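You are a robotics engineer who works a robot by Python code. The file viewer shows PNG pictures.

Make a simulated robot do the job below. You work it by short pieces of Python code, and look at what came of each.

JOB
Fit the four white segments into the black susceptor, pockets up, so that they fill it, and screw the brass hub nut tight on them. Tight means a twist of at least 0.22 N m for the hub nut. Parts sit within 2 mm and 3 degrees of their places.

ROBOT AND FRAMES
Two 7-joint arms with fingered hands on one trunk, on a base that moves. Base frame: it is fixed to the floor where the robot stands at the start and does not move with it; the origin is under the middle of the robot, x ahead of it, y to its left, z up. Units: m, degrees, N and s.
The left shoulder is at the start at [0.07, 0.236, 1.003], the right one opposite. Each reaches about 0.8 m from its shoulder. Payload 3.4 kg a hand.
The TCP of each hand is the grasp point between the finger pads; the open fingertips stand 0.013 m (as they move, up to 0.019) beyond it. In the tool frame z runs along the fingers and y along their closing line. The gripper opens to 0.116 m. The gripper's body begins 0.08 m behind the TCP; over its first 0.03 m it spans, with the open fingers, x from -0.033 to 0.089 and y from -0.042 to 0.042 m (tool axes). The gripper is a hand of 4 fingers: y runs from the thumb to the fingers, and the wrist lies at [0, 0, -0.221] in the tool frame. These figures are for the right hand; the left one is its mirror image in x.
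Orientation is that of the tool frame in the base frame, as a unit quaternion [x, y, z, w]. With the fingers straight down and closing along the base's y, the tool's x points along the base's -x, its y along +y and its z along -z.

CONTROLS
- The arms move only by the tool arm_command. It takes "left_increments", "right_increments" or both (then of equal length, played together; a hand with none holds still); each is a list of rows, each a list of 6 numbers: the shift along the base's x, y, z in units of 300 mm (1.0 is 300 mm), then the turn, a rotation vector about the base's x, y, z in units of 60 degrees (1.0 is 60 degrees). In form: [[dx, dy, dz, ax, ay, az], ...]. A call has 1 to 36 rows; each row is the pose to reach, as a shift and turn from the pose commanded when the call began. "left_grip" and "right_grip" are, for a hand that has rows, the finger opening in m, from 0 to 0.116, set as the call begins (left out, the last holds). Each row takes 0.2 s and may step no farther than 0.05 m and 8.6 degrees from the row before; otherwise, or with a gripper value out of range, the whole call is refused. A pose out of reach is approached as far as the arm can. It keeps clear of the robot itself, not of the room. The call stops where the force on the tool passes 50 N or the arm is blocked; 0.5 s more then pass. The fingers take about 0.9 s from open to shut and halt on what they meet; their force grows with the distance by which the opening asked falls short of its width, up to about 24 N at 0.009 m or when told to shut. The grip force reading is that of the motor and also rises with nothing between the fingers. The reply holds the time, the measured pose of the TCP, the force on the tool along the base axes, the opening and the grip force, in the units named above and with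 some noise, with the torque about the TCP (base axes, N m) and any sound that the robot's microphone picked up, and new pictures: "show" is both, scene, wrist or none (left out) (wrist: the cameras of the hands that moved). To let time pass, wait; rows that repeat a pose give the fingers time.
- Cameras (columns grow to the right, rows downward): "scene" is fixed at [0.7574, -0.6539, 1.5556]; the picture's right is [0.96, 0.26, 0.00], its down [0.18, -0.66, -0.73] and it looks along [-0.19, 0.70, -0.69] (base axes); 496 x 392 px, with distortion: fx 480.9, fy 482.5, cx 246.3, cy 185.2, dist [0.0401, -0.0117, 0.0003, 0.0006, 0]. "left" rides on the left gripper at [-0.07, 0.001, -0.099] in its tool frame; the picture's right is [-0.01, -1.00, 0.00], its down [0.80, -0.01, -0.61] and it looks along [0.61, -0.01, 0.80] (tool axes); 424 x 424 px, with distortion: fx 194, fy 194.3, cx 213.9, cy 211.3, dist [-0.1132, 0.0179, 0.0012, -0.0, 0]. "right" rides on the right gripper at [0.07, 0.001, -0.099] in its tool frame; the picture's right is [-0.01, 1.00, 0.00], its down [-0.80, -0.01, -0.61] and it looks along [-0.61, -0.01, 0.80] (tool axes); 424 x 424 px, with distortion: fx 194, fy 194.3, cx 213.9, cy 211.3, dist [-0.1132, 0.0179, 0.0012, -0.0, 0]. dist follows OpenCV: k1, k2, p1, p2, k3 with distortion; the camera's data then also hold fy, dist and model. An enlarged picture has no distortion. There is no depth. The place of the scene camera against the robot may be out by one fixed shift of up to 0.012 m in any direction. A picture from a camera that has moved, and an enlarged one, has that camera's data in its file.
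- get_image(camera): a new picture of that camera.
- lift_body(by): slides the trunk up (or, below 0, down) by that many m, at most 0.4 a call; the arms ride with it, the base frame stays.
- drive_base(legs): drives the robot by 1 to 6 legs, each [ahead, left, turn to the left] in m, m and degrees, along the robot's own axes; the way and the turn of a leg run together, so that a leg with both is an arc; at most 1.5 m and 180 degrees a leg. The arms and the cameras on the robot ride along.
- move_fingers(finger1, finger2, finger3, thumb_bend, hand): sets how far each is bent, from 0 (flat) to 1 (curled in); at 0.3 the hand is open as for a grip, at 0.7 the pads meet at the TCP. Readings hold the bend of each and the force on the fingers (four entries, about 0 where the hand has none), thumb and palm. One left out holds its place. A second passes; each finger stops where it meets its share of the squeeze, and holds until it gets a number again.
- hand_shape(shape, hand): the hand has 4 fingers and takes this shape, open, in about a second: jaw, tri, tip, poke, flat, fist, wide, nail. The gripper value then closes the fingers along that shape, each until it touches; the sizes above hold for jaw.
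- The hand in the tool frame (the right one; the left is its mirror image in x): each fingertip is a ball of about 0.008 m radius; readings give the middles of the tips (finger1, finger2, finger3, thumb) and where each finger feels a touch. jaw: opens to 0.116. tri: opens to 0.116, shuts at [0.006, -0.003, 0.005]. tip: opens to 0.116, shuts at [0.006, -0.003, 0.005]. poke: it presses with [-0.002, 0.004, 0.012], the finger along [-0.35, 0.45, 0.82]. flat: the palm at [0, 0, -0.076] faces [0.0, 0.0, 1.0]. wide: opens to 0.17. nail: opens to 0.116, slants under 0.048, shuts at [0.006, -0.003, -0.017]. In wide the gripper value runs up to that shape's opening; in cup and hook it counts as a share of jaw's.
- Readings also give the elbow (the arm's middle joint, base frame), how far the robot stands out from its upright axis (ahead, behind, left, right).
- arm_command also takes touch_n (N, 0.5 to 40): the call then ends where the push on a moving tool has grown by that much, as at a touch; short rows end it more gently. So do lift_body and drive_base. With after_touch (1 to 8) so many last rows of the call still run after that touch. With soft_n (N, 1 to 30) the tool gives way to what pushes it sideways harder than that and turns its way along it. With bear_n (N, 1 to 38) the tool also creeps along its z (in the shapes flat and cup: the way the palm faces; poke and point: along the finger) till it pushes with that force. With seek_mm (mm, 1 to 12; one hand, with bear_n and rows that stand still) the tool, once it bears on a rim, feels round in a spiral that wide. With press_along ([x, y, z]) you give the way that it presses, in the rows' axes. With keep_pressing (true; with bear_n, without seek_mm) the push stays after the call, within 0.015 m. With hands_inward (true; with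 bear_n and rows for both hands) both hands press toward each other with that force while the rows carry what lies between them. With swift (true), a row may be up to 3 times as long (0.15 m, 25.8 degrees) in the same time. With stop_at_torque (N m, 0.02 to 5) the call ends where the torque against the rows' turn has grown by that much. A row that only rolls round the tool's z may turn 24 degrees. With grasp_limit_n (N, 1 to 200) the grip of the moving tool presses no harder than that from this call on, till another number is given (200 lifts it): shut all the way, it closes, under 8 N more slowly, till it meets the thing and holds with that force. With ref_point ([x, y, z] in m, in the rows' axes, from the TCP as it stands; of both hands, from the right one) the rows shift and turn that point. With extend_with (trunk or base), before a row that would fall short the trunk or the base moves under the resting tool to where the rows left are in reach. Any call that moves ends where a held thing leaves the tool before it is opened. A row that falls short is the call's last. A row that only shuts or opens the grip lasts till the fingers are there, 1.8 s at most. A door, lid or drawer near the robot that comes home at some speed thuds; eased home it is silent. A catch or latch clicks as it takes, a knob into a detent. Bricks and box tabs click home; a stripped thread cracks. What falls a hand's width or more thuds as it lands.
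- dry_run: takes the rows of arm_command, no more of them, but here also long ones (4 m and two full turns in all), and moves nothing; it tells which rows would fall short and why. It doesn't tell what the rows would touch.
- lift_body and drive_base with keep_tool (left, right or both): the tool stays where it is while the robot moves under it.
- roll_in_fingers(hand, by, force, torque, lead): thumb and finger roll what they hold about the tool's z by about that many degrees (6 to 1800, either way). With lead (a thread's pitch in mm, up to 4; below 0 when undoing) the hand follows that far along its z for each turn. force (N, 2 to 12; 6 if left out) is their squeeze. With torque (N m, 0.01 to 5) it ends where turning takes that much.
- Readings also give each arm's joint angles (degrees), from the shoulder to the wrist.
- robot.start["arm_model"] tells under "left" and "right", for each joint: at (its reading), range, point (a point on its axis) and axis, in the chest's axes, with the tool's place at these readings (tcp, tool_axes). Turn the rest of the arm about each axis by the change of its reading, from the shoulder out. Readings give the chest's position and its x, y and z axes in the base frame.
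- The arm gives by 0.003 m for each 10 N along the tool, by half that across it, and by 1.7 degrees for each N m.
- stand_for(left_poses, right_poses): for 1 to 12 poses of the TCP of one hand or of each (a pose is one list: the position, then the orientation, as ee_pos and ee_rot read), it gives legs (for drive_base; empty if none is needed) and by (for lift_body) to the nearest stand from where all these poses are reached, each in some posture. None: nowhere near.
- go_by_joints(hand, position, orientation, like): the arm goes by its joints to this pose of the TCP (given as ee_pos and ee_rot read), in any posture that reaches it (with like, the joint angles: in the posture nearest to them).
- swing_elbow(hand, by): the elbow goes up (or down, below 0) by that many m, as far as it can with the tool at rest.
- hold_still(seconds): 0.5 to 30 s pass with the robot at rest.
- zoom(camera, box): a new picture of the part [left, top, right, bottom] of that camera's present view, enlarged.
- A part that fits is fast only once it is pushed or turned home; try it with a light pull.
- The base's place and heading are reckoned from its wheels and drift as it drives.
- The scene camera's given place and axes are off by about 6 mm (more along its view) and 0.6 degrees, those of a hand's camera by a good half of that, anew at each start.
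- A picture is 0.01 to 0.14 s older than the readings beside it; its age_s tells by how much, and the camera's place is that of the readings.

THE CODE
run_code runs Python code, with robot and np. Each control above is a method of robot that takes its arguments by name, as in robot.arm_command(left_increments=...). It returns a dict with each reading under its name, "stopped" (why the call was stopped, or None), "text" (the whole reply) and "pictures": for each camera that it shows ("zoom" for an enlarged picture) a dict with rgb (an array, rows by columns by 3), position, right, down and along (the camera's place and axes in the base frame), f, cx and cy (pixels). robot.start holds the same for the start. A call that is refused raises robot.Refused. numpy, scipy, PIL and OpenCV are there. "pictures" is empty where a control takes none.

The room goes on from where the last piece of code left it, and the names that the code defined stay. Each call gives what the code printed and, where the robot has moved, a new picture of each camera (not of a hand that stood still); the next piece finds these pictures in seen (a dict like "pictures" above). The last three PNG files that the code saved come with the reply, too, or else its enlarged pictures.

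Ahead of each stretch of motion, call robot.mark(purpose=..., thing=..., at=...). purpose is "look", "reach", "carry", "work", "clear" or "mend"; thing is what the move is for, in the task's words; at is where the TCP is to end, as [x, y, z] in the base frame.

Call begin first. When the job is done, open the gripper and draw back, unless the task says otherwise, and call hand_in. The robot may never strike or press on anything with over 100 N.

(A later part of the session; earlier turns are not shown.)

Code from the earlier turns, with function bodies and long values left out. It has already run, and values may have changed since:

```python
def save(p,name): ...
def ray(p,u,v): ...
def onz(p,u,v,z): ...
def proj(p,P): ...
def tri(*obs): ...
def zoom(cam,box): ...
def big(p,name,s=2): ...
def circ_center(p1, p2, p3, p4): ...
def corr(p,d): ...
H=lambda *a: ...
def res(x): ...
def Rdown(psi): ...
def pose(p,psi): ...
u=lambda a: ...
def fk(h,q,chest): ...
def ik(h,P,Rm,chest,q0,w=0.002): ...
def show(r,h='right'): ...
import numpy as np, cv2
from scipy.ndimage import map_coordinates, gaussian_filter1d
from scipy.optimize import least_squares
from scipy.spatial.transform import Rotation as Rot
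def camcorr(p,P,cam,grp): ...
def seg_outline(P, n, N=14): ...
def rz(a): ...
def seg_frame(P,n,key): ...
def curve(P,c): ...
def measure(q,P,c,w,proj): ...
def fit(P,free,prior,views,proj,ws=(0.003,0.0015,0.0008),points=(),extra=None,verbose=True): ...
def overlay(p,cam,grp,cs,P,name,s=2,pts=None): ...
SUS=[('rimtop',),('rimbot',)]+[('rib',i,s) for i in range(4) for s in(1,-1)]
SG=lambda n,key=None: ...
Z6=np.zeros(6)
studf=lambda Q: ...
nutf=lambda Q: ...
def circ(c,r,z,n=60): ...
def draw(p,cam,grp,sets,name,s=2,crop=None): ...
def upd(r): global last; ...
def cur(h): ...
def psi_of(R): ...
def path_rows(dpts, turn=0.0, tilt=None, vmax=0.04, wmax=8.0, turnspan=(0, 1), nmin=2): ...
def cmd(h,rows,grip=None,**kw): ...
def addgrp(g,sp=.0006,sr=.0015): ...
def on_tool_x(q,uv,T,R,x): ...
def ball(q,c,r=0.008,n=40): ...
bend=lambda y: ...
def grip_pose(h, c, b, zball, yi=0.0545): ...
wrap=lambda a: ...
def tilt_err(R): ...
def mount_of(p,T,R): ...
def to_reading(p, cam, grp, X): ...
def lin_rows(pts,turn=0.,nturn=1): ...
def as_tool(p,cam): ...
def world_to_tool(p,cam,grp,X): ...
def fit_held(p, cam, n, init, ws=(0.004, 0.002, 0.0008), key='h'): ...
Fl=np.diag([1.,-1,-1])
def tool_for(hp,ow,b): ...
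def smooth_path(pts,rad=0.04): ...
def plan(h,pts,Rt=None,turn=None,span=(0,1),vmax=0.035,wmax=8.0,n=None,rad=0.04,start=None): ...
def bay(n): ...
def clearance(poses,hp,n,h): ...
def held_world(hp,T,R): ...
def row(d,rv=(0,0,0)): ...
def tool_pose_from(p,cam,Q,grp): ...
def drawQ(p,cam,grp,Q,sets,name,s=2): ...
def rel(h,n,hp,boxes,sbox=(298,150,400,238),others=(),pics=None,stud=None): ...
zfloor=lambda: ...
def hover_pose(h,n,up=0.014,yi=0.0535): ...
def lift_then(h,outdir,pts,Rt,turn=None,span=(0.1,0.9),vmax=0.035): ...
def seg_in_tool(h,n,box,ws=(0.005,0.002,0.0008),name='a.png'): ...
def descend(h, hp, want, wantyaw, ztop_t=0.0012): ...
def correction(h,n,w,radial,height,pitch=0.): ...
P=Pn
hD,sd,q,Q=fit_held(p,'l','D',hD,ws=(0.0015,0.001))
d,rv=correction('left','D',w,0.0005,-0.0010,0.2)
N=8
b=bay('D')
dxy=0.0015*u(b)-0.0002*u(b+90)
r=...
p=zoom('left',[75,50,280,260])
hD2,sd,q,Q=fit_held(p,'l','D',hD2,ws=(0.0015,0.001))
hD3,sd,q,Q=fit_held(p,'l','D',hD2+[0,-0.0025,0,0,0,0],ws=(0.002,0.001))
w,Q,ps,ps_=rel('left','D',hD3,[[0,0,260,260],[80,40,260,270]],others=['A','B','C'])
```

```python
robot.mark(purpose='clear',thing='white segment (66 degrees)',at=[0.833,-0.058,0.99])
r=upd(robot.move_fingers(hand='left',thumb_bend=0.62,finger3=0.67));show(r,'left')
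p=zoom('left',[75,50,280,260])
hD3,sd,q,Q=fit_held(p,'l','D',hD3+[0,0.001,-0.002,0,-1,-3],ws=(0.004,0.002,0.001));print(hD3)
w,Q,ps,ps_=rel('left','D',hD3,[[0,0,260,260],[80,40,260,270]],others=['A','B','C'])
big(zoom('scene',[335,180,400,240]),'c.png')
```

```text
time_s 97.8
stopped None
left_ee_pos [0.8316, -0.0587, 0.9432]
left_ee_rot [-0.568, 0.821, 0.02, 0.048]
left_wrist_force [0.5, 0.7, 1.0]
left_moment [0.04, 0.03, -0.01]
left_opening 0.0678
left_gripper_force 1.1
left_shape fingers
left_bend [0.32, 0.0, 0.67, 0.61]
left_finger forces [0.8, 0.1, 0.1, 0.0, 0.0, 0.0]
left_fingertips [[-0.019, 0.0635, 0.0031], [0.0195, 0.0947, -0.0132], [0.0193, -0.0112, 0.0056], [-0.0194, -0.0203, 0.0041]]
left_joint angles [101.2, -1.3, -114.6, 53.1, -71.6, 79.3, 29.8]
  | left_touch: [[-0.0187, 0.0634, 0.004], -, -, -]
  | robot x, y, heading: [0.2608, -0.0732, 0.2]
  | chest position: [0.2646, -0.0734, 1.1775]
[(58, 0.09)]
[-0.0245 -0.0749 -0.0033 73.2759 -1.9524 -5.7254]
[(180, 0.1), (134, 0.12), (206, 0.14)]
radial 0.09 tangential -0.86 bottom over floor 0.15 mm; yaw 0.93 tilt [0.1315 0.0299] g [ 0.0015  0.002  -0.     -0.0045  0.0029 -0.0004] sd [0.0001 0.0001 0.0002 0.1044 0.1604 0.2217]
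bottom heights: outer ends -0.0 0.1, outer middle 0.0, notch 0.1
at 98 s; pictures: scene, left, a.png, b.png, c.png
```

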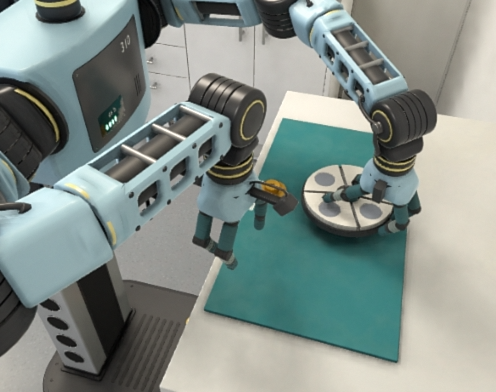

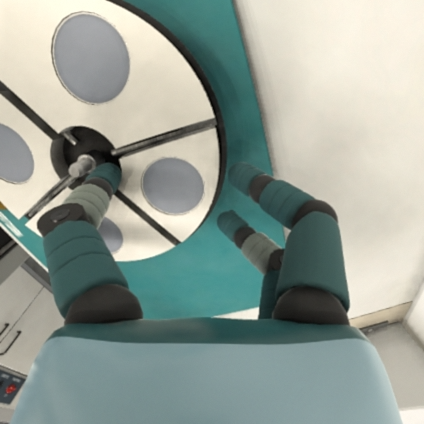

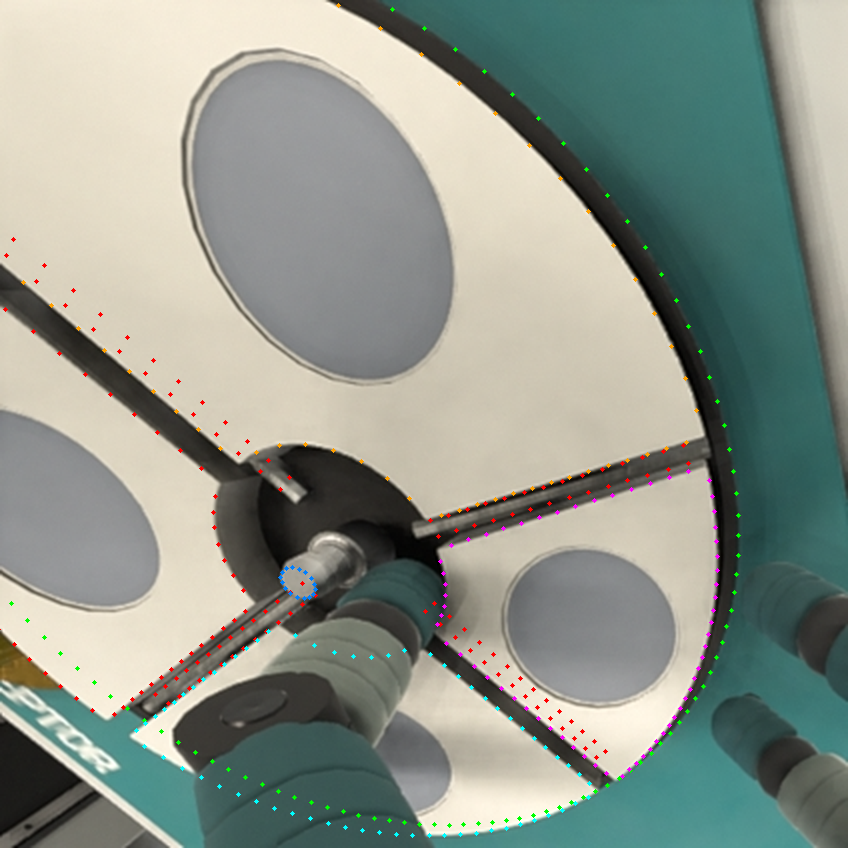

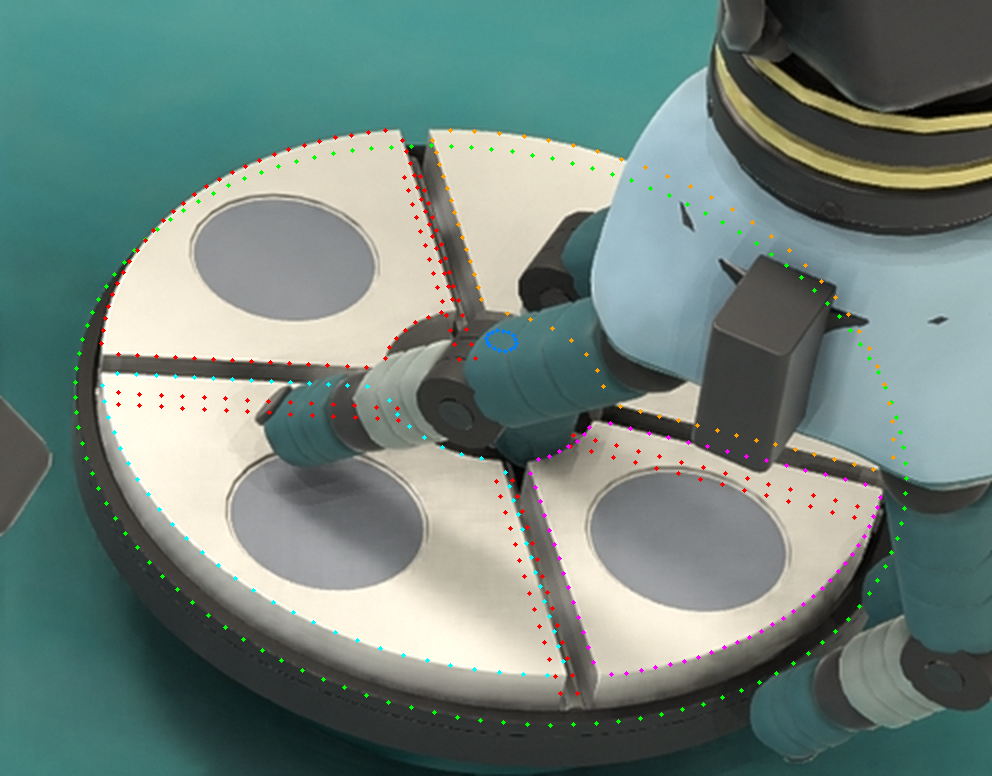

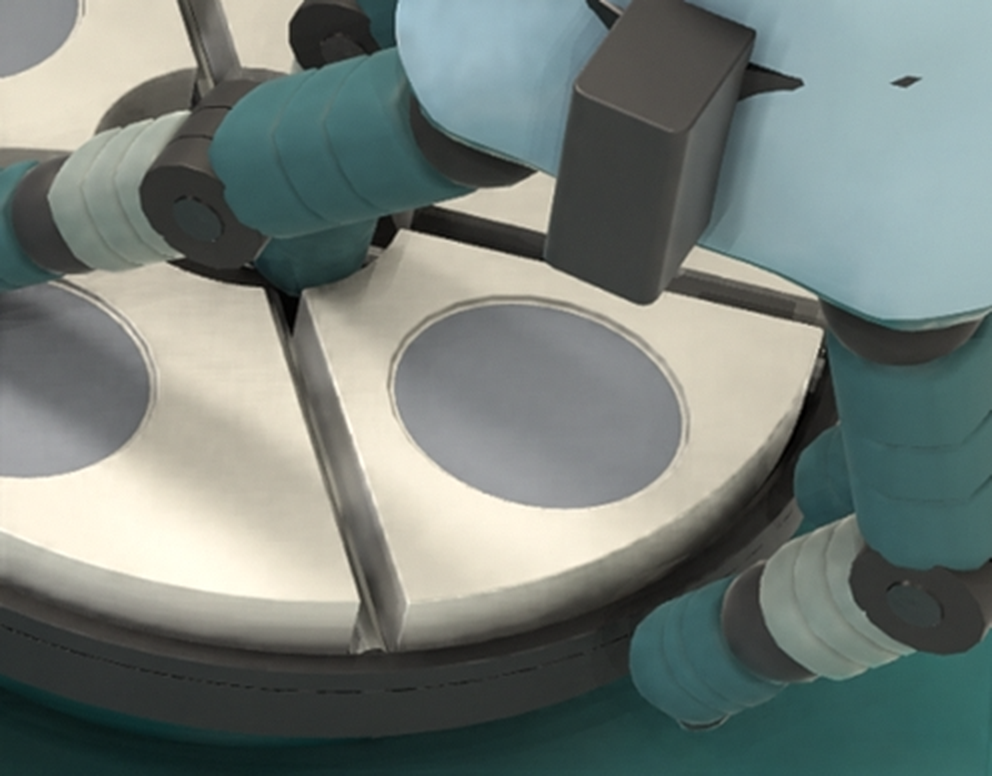

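```python
P['fD']=w.copy()
r=cmd('left',lin_rows([[0,0,z] for z in(.002,.006,.014,.028,.044,.054,.057)]));show(r,'left')
SF=zoom('scene',[298,150,400,238]);big(SF,'b.png')
n0=P['nut0'];print(n0)
robot.mark(purpose='reach',thing='brass hub nut',at=[float(n0[0]),float(n0[1]),0.908])
r=upd(robot.hand_shape(shape='tip',hand='left'));show(r,'left')
```

```text
time_s 99.6
stopped None
left_ee_pos [0.8312, -0.0573, 1.0006]
left_ee_rot [-0.568, 0.821, 0.02, 0.048]
left_wrist_force [-0.1, -0.5, 0.4]
left_moment [-0.04, 0.03, 0.05]
left_opening 0.0677
left_gripper_force 0.0
left_shape fingers
left_bend [0.33, 0.0, 0.67, 0.61]
left_finger forces [0.0, 0.0, 0.1, 0.0, 0.0, 0.0]
left_fingertips [[-0.019, 0.0635, 0.0031], [0.0195, 0.0947, -0.0132], [0.0193, -0.0112, 0.0056], [-0.0191, -0.02, 0.0045]]
left_joint angles [106.4, -0.7, -111.6, 52.8, -69.5, 85.0, 28.7]
  | left joints allow a turn about the tool's z of: [200.0, -150.0]
  | robot x, y, heading: [0.2609, -0.0732, 0.2]
  | chest position: [0.2646, -0.0733, 1.1774]
[0.6247 0.0144 0.8935]
time_s 100.5
stopped None
left_ee_pos [0.8312, -0.0574, 1.0006]
left_ee_rot [-0.568, 0.821, 0.02, 0.048]
left_wrist_force [0.1, 0.0, -0.3]
left_moment [-0.03, 0.0, -0.02]
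left_opening 0.1154
left_gripper_force 0.1
left_shape tip
left_bend [0.3, 0.28, 0.31, 0.3]
left_finger forces [0.0, 0.0, 0.0, 0.1, 0.0, 0.0]
left_fingertips [[-0.0198, 0.0666, 0.0036], [0.0192, 0.0688, 0.0055], [0.0189, -0.0639, 0.006], [-0.0188, -0.0648, 0.0052]]
left_joint angles [106.4, -0.7, -111.6, 52.7, -69.5, 85.1, 28.7]
  | robot x, y, heading: [0.2609, -0.0732, 0.2]
  | chest position: [0.2646, -0.0733, 1.1774]
at 100 s; pictures: scene, left, b.png
```

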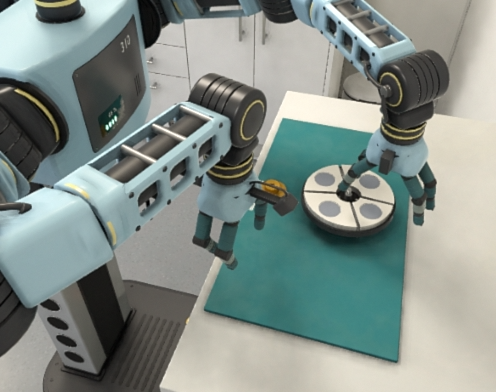

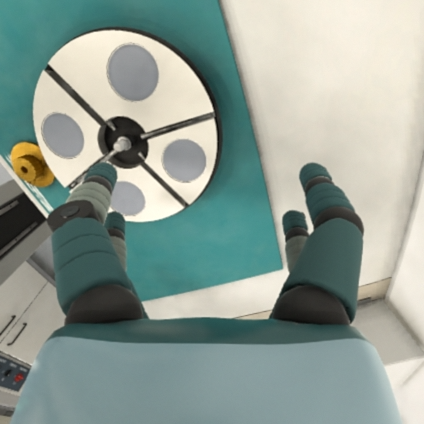

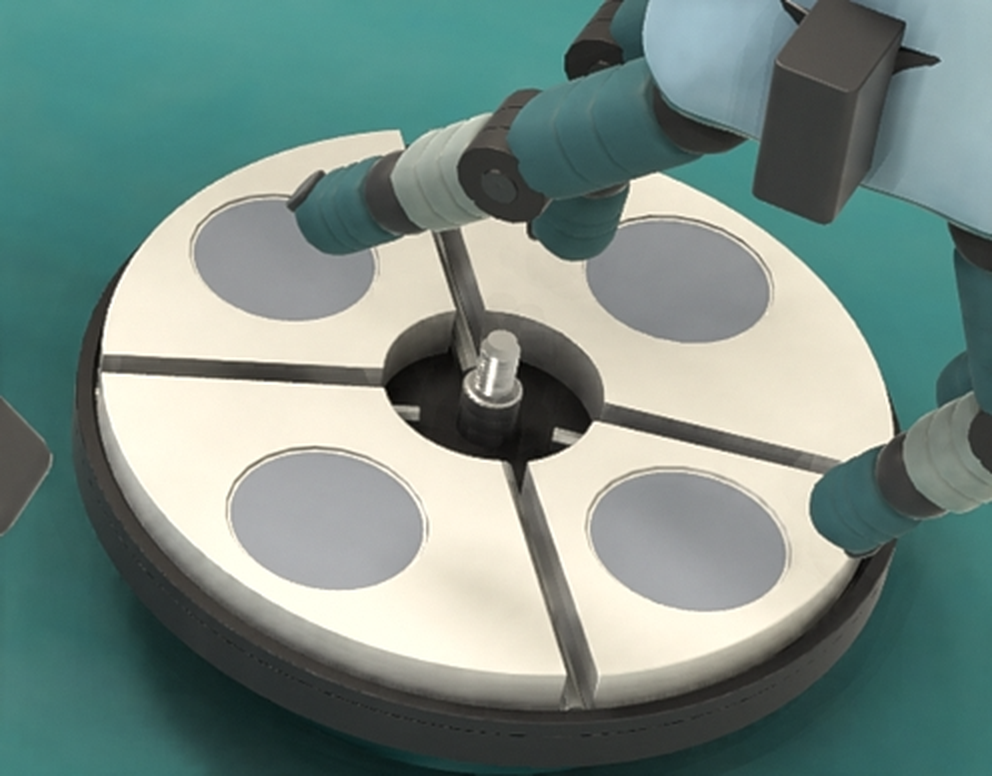

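```python
def check_all(pl,cam,sp,extra_free=()):
    Q=dict(P);Q['g_x']=Z6.copy()
    allc=[c for m in 'ABCD' for c in SG(m,'f'+m)[:1]]
    pr={'g_x':(Z6,[.003]*3+[.004]*3)}
    Q,SD=fit(Q,['g_x'],pr,[(p,cam,'x',SUS[:2]) for p in pl],proj,ws=(0.006,0.003),verbose=False)
    Q,SD=fit(Q,['g_x'],pr,[(p,cam,'x',SUS[:2]+allc) for p in pl],proj,ws=(0.002,0.001),verbose=False)
    for m in 'ABCD':pr['f'+m]=(P['f'+m],[.003]*3+[3,3,3])
    Q,SD=fit(Q,['g_x','fA','fB','fC','fD'],pr,[(p,cam,'x',SUS[:2]+allc) for p in pl]+[(sp,'s',None,SUS[:2]+allc)],proj,ws=(0.0012,0.0007))
    for m in 'ABCD':
        w=Q['f'+m];b=bay(m);d=w[:2]-P['sus'][:2]
        print(m,'radial %.2f tang %.2f height %.2f yaw %.2f'%(1e3*d@u(b),1e3*d@u(b+90),1e3*(w[2]-.012-zfloor()),wrap(w[3]-b)),'tilt',w[4:].round(2))
    return Q
pl=zoom('left',[25,20,225,230]);Q=check_all([pl],'l',SF);print(Q['g_x'])
for m in 'ABCD':P['f'+m]=Q['f'+m]
gx=Q['g_x'].copy()
St=zoom('scene',[335,180,363,205]);big(St,'b.png')
Rl=Rdown(160);T=np.array([*(n0[:2]-gx[:2]),0.942])-Rl.apply([-0.012,0,0])
rows,_=plan('left',[[T[0]+0.02,T[1],1.0],T],Rl,span=(0,0.8),vmax=0.035,rad=0.05)
r=cmd('left',rows,0.044);show(r,'left')
big(zoom('scene',[225,130,325,220]),'c.png')
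```

```text
[(235, 0.1), (226, 0.06)]
A radial 0.60 tang -0.44 height 0.21 yaw 0.15 tilt [0.12 0.15]
B radial 0.45 tang -0.41 height 0.02 yaw 0.22 tilt [0.07 0.09]
C radial 0.63 tang -0.16 height 0.16 yaw 0.42 tilt [-0.09 -0.01]
D radial 0.18 tang -1.01 height 0.14 yaw 0.96 tilt [0.04 0.13]
[ 0.0017  0.0023  0.0002 -0.0002  0.0016 -0.0009]
time_s 103.7
stopped None
left_ee_pos [0.6197, 0.0005, 0.9419]
left_ee_rot [-0.573, 0.819, -0.003, -0.001]
left_wrist_force [0.8, -0.9, -0.1]
left_moment [-0.01, 0.01, -0.03]
left_opening 0.0435
left_gripper_force 0.0
left_shape tip
left_bend [0.55, 0.55, 0.55, 0.55]
left_finger forces [0.0, 0.1, 0.0, 0.0, 0.1, 0.0]
left_fingertips [[-0.0188, 0.0305, 0.0054], [0.019, 0.03, 0.005], [0.019, -0.0305, 0.0043], [-0.0192, -0.0295, 0.0053]]
left_joint angles [115.2, 30.8, -116.4, 122.6, -78.0, 67.9, 64.3]
  | left joints allow a turn about the tool's z of: [230.0, -130.0]
  | robot x, y, heading: [0.2608, -0.0732, 0.2]
  | chest position: [0.2642, -0.0714, 1.1768]
at 104 s; pictures: scene, left, b.png, c.png
```

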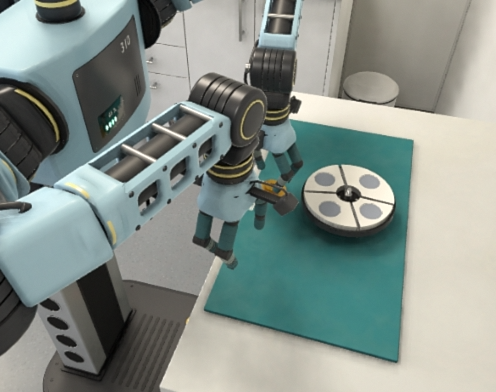

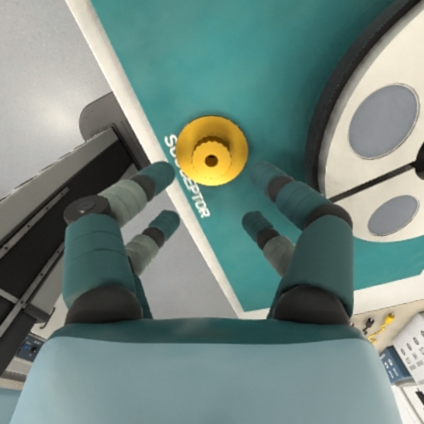

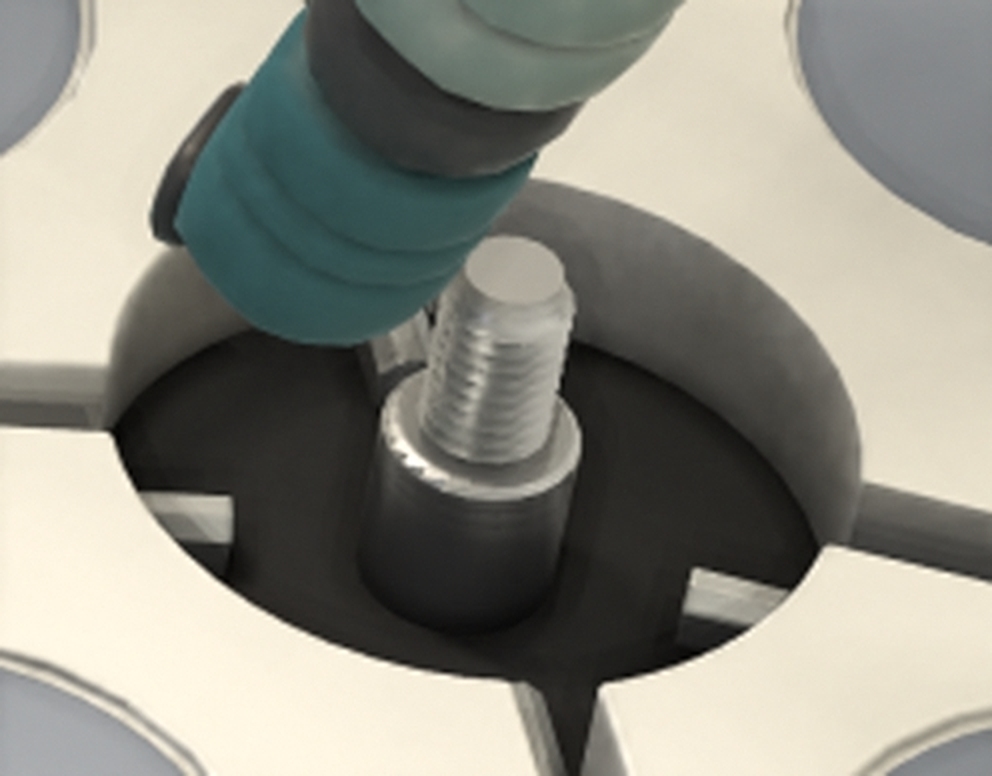

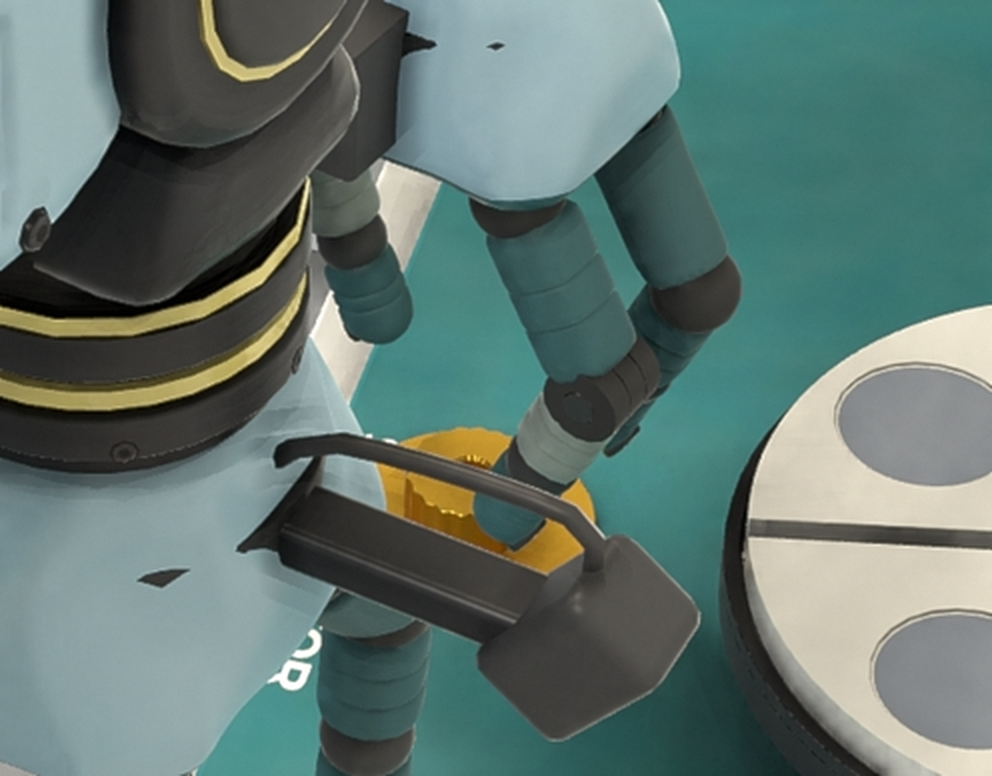

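```python
def upright(p,cam):
    q=as_tool(p,cam);q['position']=Fl@q['position']
    for k in('right','down','along'):q[k]=Fl@q[k]
    return q
pn=zoom('left',[165,105,260,200]);big(pn,'a.png')
T,R=cur('left');nt=Fl@R.inv().apply(P['nut0']-[gx[0],gx[1],0]-T);print(nt)
q=upright(pn,'l');Q=dict(P);Q['nt']=nt.copy()
Q,SD=fit(Q,['nt'],{'nt':(nt,[.005]*3)},[(q,'l',None,[('nutfl','nt')])],proj,ws=(0.004,0.002,0.001));print(Q['nt'],SD)
n=Q['nt'];drawQ(q,'l',None,Q,[circ(n,P['nutdim'][0],n[2]),circ(n,.0145,n[2]+.014),circ(n,.0045,n[2]+.014,20),circ(n,.0145,n[2])],'a.png')
```

```text
[-0.0123 -0.001  -0.0484]
[(29, 0.18)]
[-0.0137  0.0003 -0.0492] {'nt': array([0.0001, 0.    , 0.0002])}
at 104 s; pictures: a.png
```

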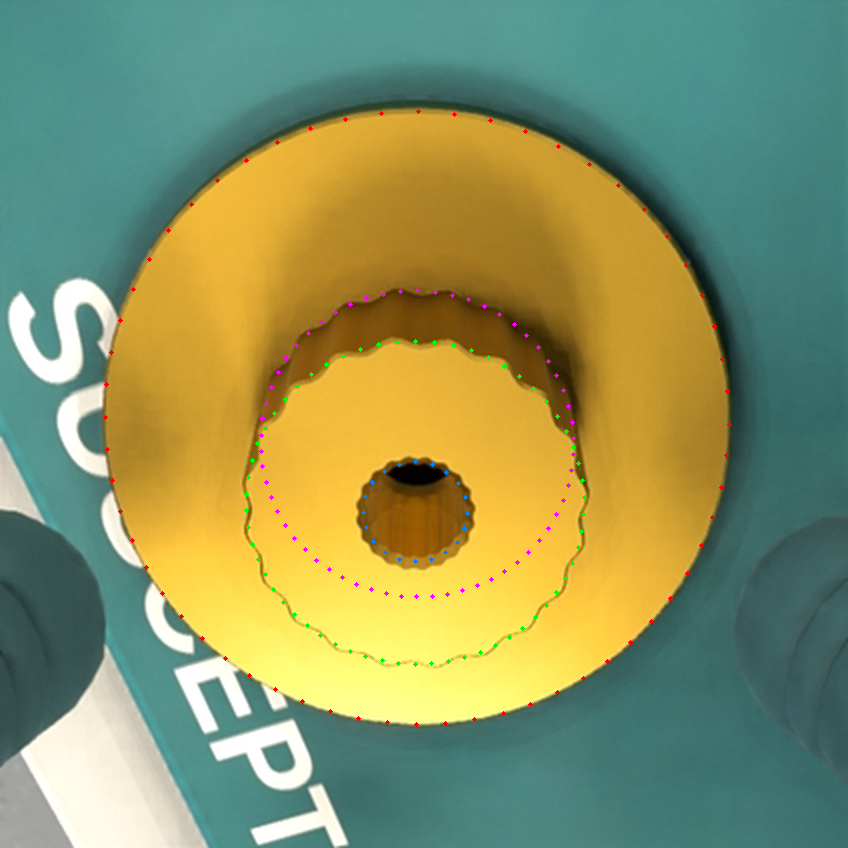

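```python
def nut_in_tool(init,box,name='a.png',ws=(0.003,0.0015,0.0008)):
    pn=zoom('left',box);q=upright(pn,'l');Q=dict(P);Q['nt']=np.array(init,float)
    Q,SD=fit(Q,['nt'],{'nt':(Q['nt'].copy(),[.005]*3)},[(q,'l',None,[('nutfl','nt')])],proj,ws=ws)
    n=Q['nt'];print('nut in tool',n,SD['nt'])
    drawQ(q,'l',None,Q,[circ(n,P['nutdim'][0],n[2]),circ(n,.0145,n[2]+.014),circ(n,.0045,n[2]+.014,20),circ(n,.0145,n[2])],name)
    return n
T,R=cur('left');nw=T+R.apply(Fl@n);rv=tilt_err(R);R2=Rot.from_rotvec(rv)*R
d=nw-R2.apply(Fl@np.array([0.0003,0,-0.0168]))-T;print(d,np.degrees(rv))
rows=[row([d[0]*f,d[1]*f,d[2]*g],rv*f) for f,g in((0.35,0.06),(0.8,0.2),(1,0.4),(1,0.6),(1,0.76),(1,0.88),(1,0.96),(1,1))]
r=cmd('left',rows,0.021,touch_n=2.5,grasp_limit_n=12);show(r,'left')
n=nut_in_tool([0,0,-0.0168],[150,120,278,248])
```

```text
[ 0.0051  0.0127 -0.0325] [0.3475 0.1032 0.    ]
time_s 106.0
stopped None
left_ee_pos [0.6258, 0.0136, 0.9082]
left_ee_rot [-0.573, 0.82, 0.002, 0.0]
left_wrist_force [0.6, -0.2, 0.2]
left_moment [0.02, 0.04, 0.01]
left_opening 0.0205
left_gripper_force 0.1
left_shape tip
left_bend [0.63, 0.63, 0.63, 0.63]
left_finger forces [0.0, 0.0, 0.0, 0.0, 0.1, 0.1]
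left_fingertips [[-0.0192, 0.0195, 0.0034], [0.0188, 0.0184, 0.0048], [0.0192, -0.0179, 0.0046], [-0.019, -0.019, 0.0051]]
left_joint angles [112.4, 30.8, -120.8, 121.7, -82.6, 64.6, 63.9]
  | left joints allow a turn about the tool's z of: [230.0, -110.0]
  | robot x, y, heading: [0.2609, -0.0732, 0.2]
  | chest position: [0.264, -0.0719, 1.1777]
[(13, 0.16)]
nut in tool [-0.0008 -0.0008 -0.0161] [0.0007 0.0001 0.0007]
at 106 s; pictures: scene, left, a.png
```

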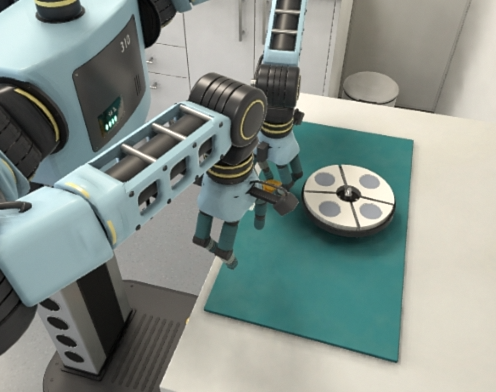

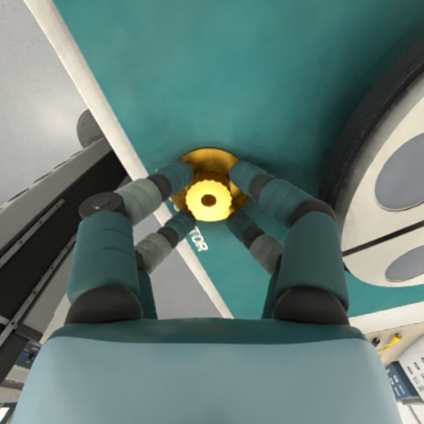

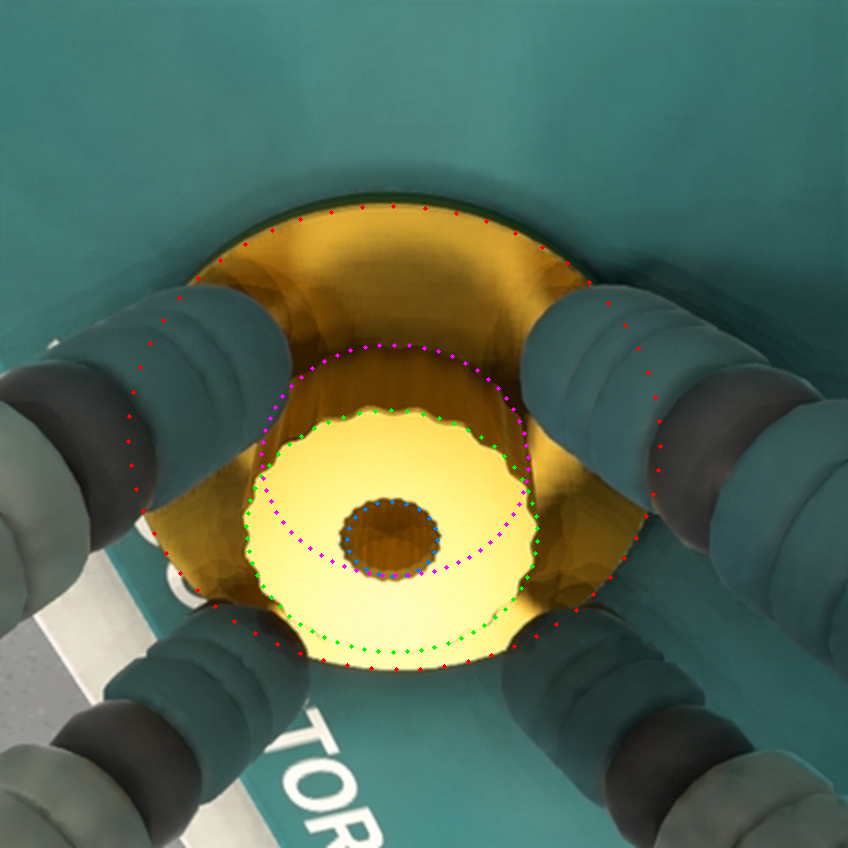

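```python
T,R=cur('left');d=R.apply([-0.0010,0.0012,0])
r=cmd('left',[row(d)]*4,0.0,grasp_limit_n=12);show(r,'left')
n=nut_in_tool([0,0,-0.0161],[150,120,278,248])
```

```text
time_s 107.5
stopped None
left_ee_pos [0.624, 0.015, 0.9082]
left_ee_rot [-0.573, 0.82, 0.003, 0.0]
left_wrist_force [0.1, 0.4, -0.2]
left_moment [-0.05, -0.01, -0.01]
left_opening 0.0061
left_gripper_force 8.5
left_shape tip
left_bend [0.7, 0.72, 0.72, 0.67]
left_finger forces [9.2, 6.6, 9.7, 0.0, 8.8, 0.1]
left_fingertips [[-0.0192, 0.0087, 0.0029], [0.0195, 0.003, 0.0034], [0.0192, -0.005, 0.003], [-0.0189, -0.0088, 0.003]]
left_joint angles [112.5, 31.0, -120.9, 122.1, -82.7, 64.6, 64.0]
  | left_touch: [[-0.0133, 0.0059, 0.0033], [0.0126, 0.0008, 0.0031], [0.0134, -0.0023, 0.0027], [-0.0145, -0.0057, 0.0028]]
  | left joints allow a turn about the tool's z of: [230.0, -110.0]
  | robot x, y, heading: [0.2608, -0.0732, 0.2]
  | chest position: [0.2642, -0.0718, 1.1777]
[(8, 1.36)]
nut in tool [-0.0017 -0.0023 -0.0185] [0.0029 0.0004 0.0034]
at 107 s; pictures: scene, left, a.png
```

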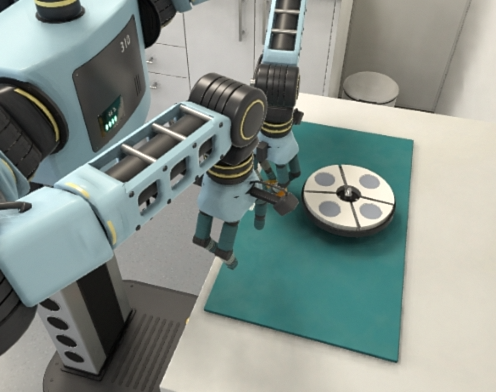

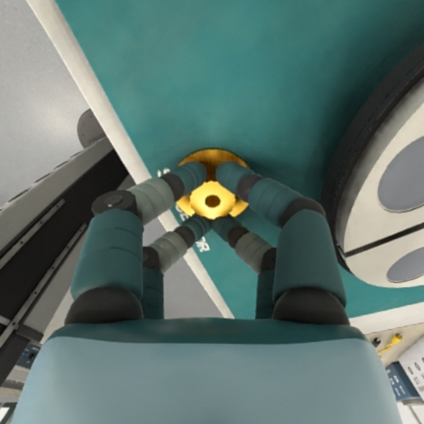

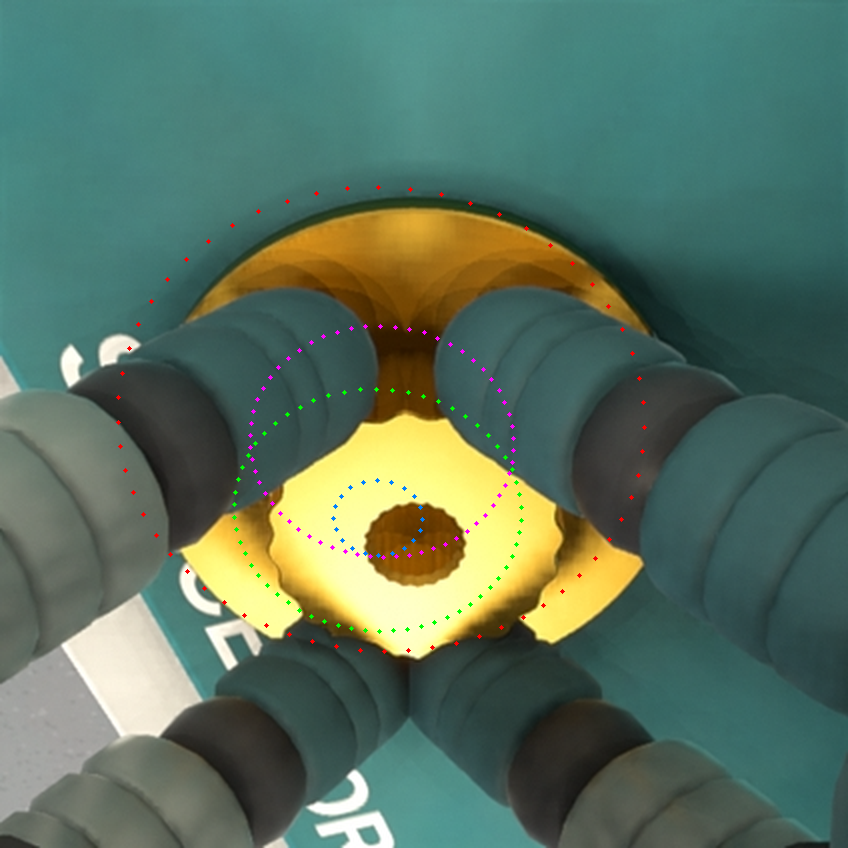

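```python
robot.mark(purpose='carry',thing='brass hub nut',at=[0.77,-0.01,0.974])
r=cmd('left',lin_rows([[0,0,.003],[0,0,.009],[0,0,.017],[0,0,.025]]));show(r,'left')
def nut_curves(v):
    Rn=Rot.from_rotvec([np.radians(v[3]),np.radians(v[4]),0]).as_matrix()
    a=np.linspace(0,2*np.pi,90,endpoint=False);e=np.c_[np.cos(a),np.sin(a),0*a]@Rn.T;ax=Rn[:,2]
    return [(v[:3]+P['nutdim'][0]*e,e),(v[:3]+ax*.014+.0145*e,e),(v[:3]+ax*.014+RH*e[::2],-e[::2])]
RH=0.00475
def nut_meas(q,v,w):
    im=q['rgb'].astype(float);Hh,W=im.shape[:2];out=[]
    for ci,(X,Nn) in enumerate(nut_curves(v)):
        T=np.cross(Nn,[0,0,1.]);uv=proj(q,X);t=proj(q,X+T*1e-4)-uv;t/=np.linalg.norm(t,axis=1)[:,None]
        n=np.c_[t[:,1],-t[:,0]];n*=np.sign(((proj(q,X+Nn*1e-4)-uv)*n).sum(1))[:,None]
        ww=max(2.5,w*q['f']/np.linalg.norm(q['position']-v[:3]));s=np.arange(-ww-3,ww+3.01,0.25)
        for i in range(len(X)):
            L=uv[i]+s[:,None]*n[i]
            if L.min()<2 or L[:,0].max()>W-3 or L[:,1].max()>Hh-3: continue
            col=np.stack([map_coordinates(im[...,j],[L[:,1],L[:,0]],order=1) for j in range(3)],1)
            y=col[:,0]+col[:,1]*0.5-col[:,2]*(1.5 if ci==0 else 0)
            g=-gaussian_filter1d(y,2.5,order=1)*4;j=12+np.argmax(g[12:-12])
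            if j<=12 or j>=len(s)-13 or g[j]<10: continue
            a,b=col[j-11],col[j+11]
            if a[0]<a[2]+35 or a[0]<110: continue
            if ci>0 and (b[0]<b[2]+25): continue
            out.append((ci,i,*(uv[i]+s[j]*n[i]),*n[i]))
    return np.array(out).reshape(-1,6)
def nut_fit(qs,v0,sig=(.004,.004,.004,2,2),ws=(0.002,0.001,0.0007)):
    v=np.array(v0,float)
    for w_ in ws:
        M=[nut_meas(q,v,w_) for q in qs]
        def res(x):
            cs=nut_curves(x);r=[]
            for q,m in zip(qs,M):
                for ci in range(3):
                    mm=m[m[:,0]==ci]
                    if len(mm): r.append(((proj(q,cs[ci][0][mm[:,1].astype(int)])-mm[:,2:4])*mm[:,4:6]).sum(1)*(1,0.5,0.7)[ci])
            r=np.concatenate(r);return np.r_[np.sign(r)*np.sqrt(2*np.log1p(r*r/2)),(x-v0)/np.array(sig)]
        s=least_squares(res,v,x_scale='jac');v=s.x
    print('n',[[int((m[:,0]==c).sum()) for c in range(3)] for m in M],'v',v,'sd',np.sqrt(np.diag(np.linalg.inv(s.jac.T@s.jac))))
    return v
def nut_held(v0,name='a.png',**k):
    pn=zoom('left',[150,120,278,248]);q=upright(pn,'l');qq=camcorr(q,P,'l',None)
    v=nut_fit([qq],v0,**k);drawQ(q,'l',None,P,[c[0] for c in nut_curves(v)],name);return v
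vn=nut_held([0,0.0012,-0.0161,0,0])
```

```text
time_s 108.9
stopped None
left_ee_pos [0.6234, 0.0154, 0.9349]
left_ee_rot [-0.572, 0.82, 0.002, 0.0]
left_wrist_force [-0.6, -0.1, -1.7]
left_moment [0.01, 0.0, -0.02]
left_opening 0.0037
left_gripper_force 12.1
left_shape tip
left_bend [0.71, 0.73, 0.72, 0.68]
left_finger forces [13.0, 11.3, 12.7, 0.0, 12.0, 0.0]
left_fingertips [[-0.0192, 0.0072, 0.0029], [0.0188, 0.0026, 0.0019], [0.0189, -0.0043, 0.0025], [-0.0201, -0.008, 0.0027]]
left_joint angles [115.2, 32.7, -118.3, 123.1, -79.1, 67.6, 62.7]
  | left_touch: [[-0.0144, 0.0059, 0.0033], [0.014, 0.0004, 0.003], [0.0142, -0.0026, 0.0024], [-0.0151, -0.0058, 0.0044]]
  | left joints allow a turn about the tool's z of: [230.0, -130.0]
  | robot x, y, heading: [0.2609, -0.0732, 0.2]
  | chest position: [0.2641, -0.0719, 1.1777]
n [[41, 8, 45]] v [-0.0008  0.0021 -0.0139 -0.7112 -1.2099] sd [0.0001 0.0001 0.0002 0.213  0.2558]
at 109 s; pictures: scene, left, a.png
```

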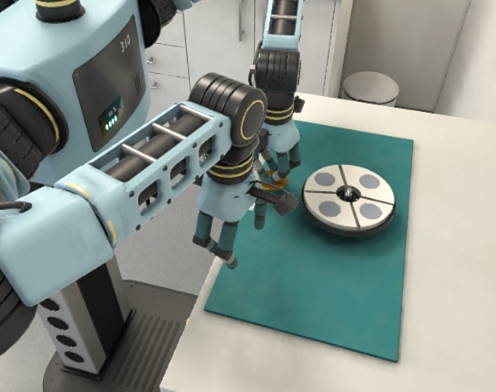

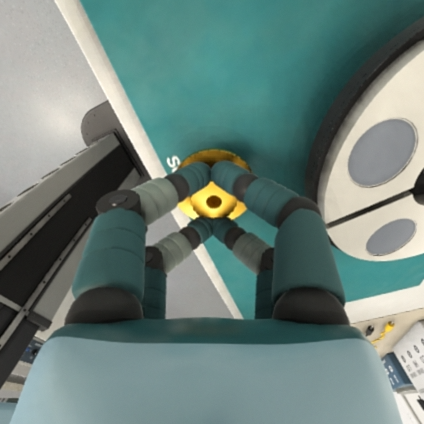

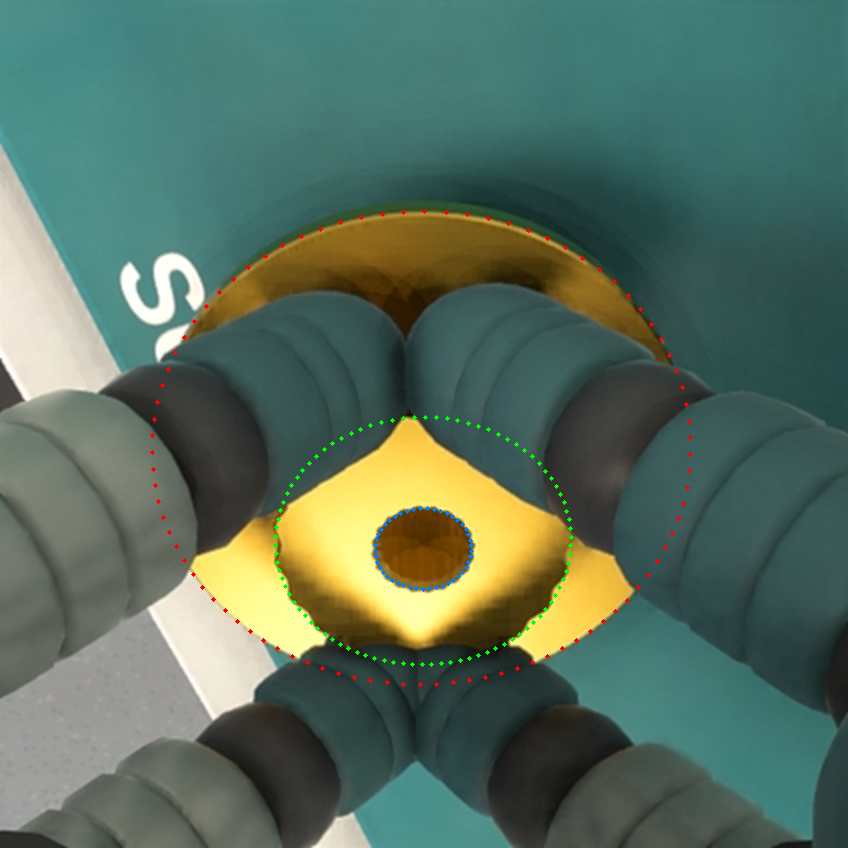

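```python
Rt=Rdown(262)
T=np.array([*(P['sus'][:2]-gx[:2]),P['studz'][0]+0.007+0.0037])-Rt.apply(Fl@vn[:3]);print(T)
p0,_=cur('left')
rows,poses=plan('left',[[p0[0]+0.01,p0[1],1.0],[T[0],T[1],1.0],T],Rt,turn=102,span=(0.05,0.85),vmax=0.025,rad=0.03)
print(len(rows),[(round(p[0],3),round(p[2],3)) for p,_ in poses])
t=robot.dry_run(left_increments=rows)['text'];print(t);assert t.startswith('every')
r=cmd('left',rows);show(r,'left')
vn=nut_held(vn)
big(zoom('scene',[315,150,385,215]),'b.png')
```

```text
[ 0.7701 -0.0122  0.979 ]
17 [(np.float64(0.624), np.float64(0.941)), (np.float64(0.626), np.float64(0.952)), (np.float64(0.628), np.float64(0.965)), (np.float64(0.63), np.float64(0.977)), (np.float64(0.636), np.float64(0.988)), (np.float64(0.645), np.float64(0.996)), (np.float64(0.657), np.float64(1.0)), (np.float64(0.669), np.float64(1.0)), (np.float64(0.681), np.float64(1.0)), (np.float64(0.694), np.float64(1.0)), (np.float64(0.706), np.float64(1.0)), (np.float64(0.718), np.float64(1.0)), (np.float64(0.731), np.float64(1.0)), (np.float64(0.743), np.float64(1.0)), (np.float64(0.758), np.float64(0.997)), (np.float64(0.77), np.float64(0.985)), (np.float64(0.77), np.float64(0.979))]
every row is in reach
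left fingertips at the last pose, as now bent (base frame): [[0.751, -0.017, 0.975], [0.789, -0.017, 0.976], [0.79, -0.011, 0.975], [0.752, -0.002, 0.975]]
time_s 112.9
stopped None
left_ee_pos [0.7697, -0.0136, 0.9788]
left_ee_rot [0.998, -0.069, 0.0, -0.002]
left_wrist_force [0.9, 0.0, -1.4]
left_moment [0.0, 0.01, -0.01]
left_opening 0.0027
left_gripper_force 12.1
left_shape tip
left_bend [0.72, 0.74, 0.71, 0.76]
left_finger forces [14.5, 22.9, 21.2, 0.0, 12.6, 0.0]
left_fingertips [[-0.019, 0.0045, 0.0027], [0.0196, 0.0007, 0.0005], [0.0191, -0.0051, 0.0044], [-0.0198, -0.006, 0.0031]]
left_joint angles [116.6, 15.0, -122.2, 82.7, -60.0, 71.4, 137.1]
  | left_touch: [[-0.0144, 0.0031, 0.0032], [0.0162, -0.0011, 0.0023], [0.0162, -0.0028, 0.0029], [-0.0152, -0.0052, 0.0015]]
  | left joints allow a turn about the tool's z of: [310.0, -50.0]
  | robot x, y, heading: [0.2609, -0.0732, 0.2]
  | chest position: [0.2645, -0.0721, 1.1775]
n [[38, 10, 36]] v [-0.0015  0.0019 -0.0139 -3.5053 -2.2243] sd [0.0001 0.0001 0.0002 0.2398 0.3127]
at 113 s; pictures: scene, left, a.png, b.png
```

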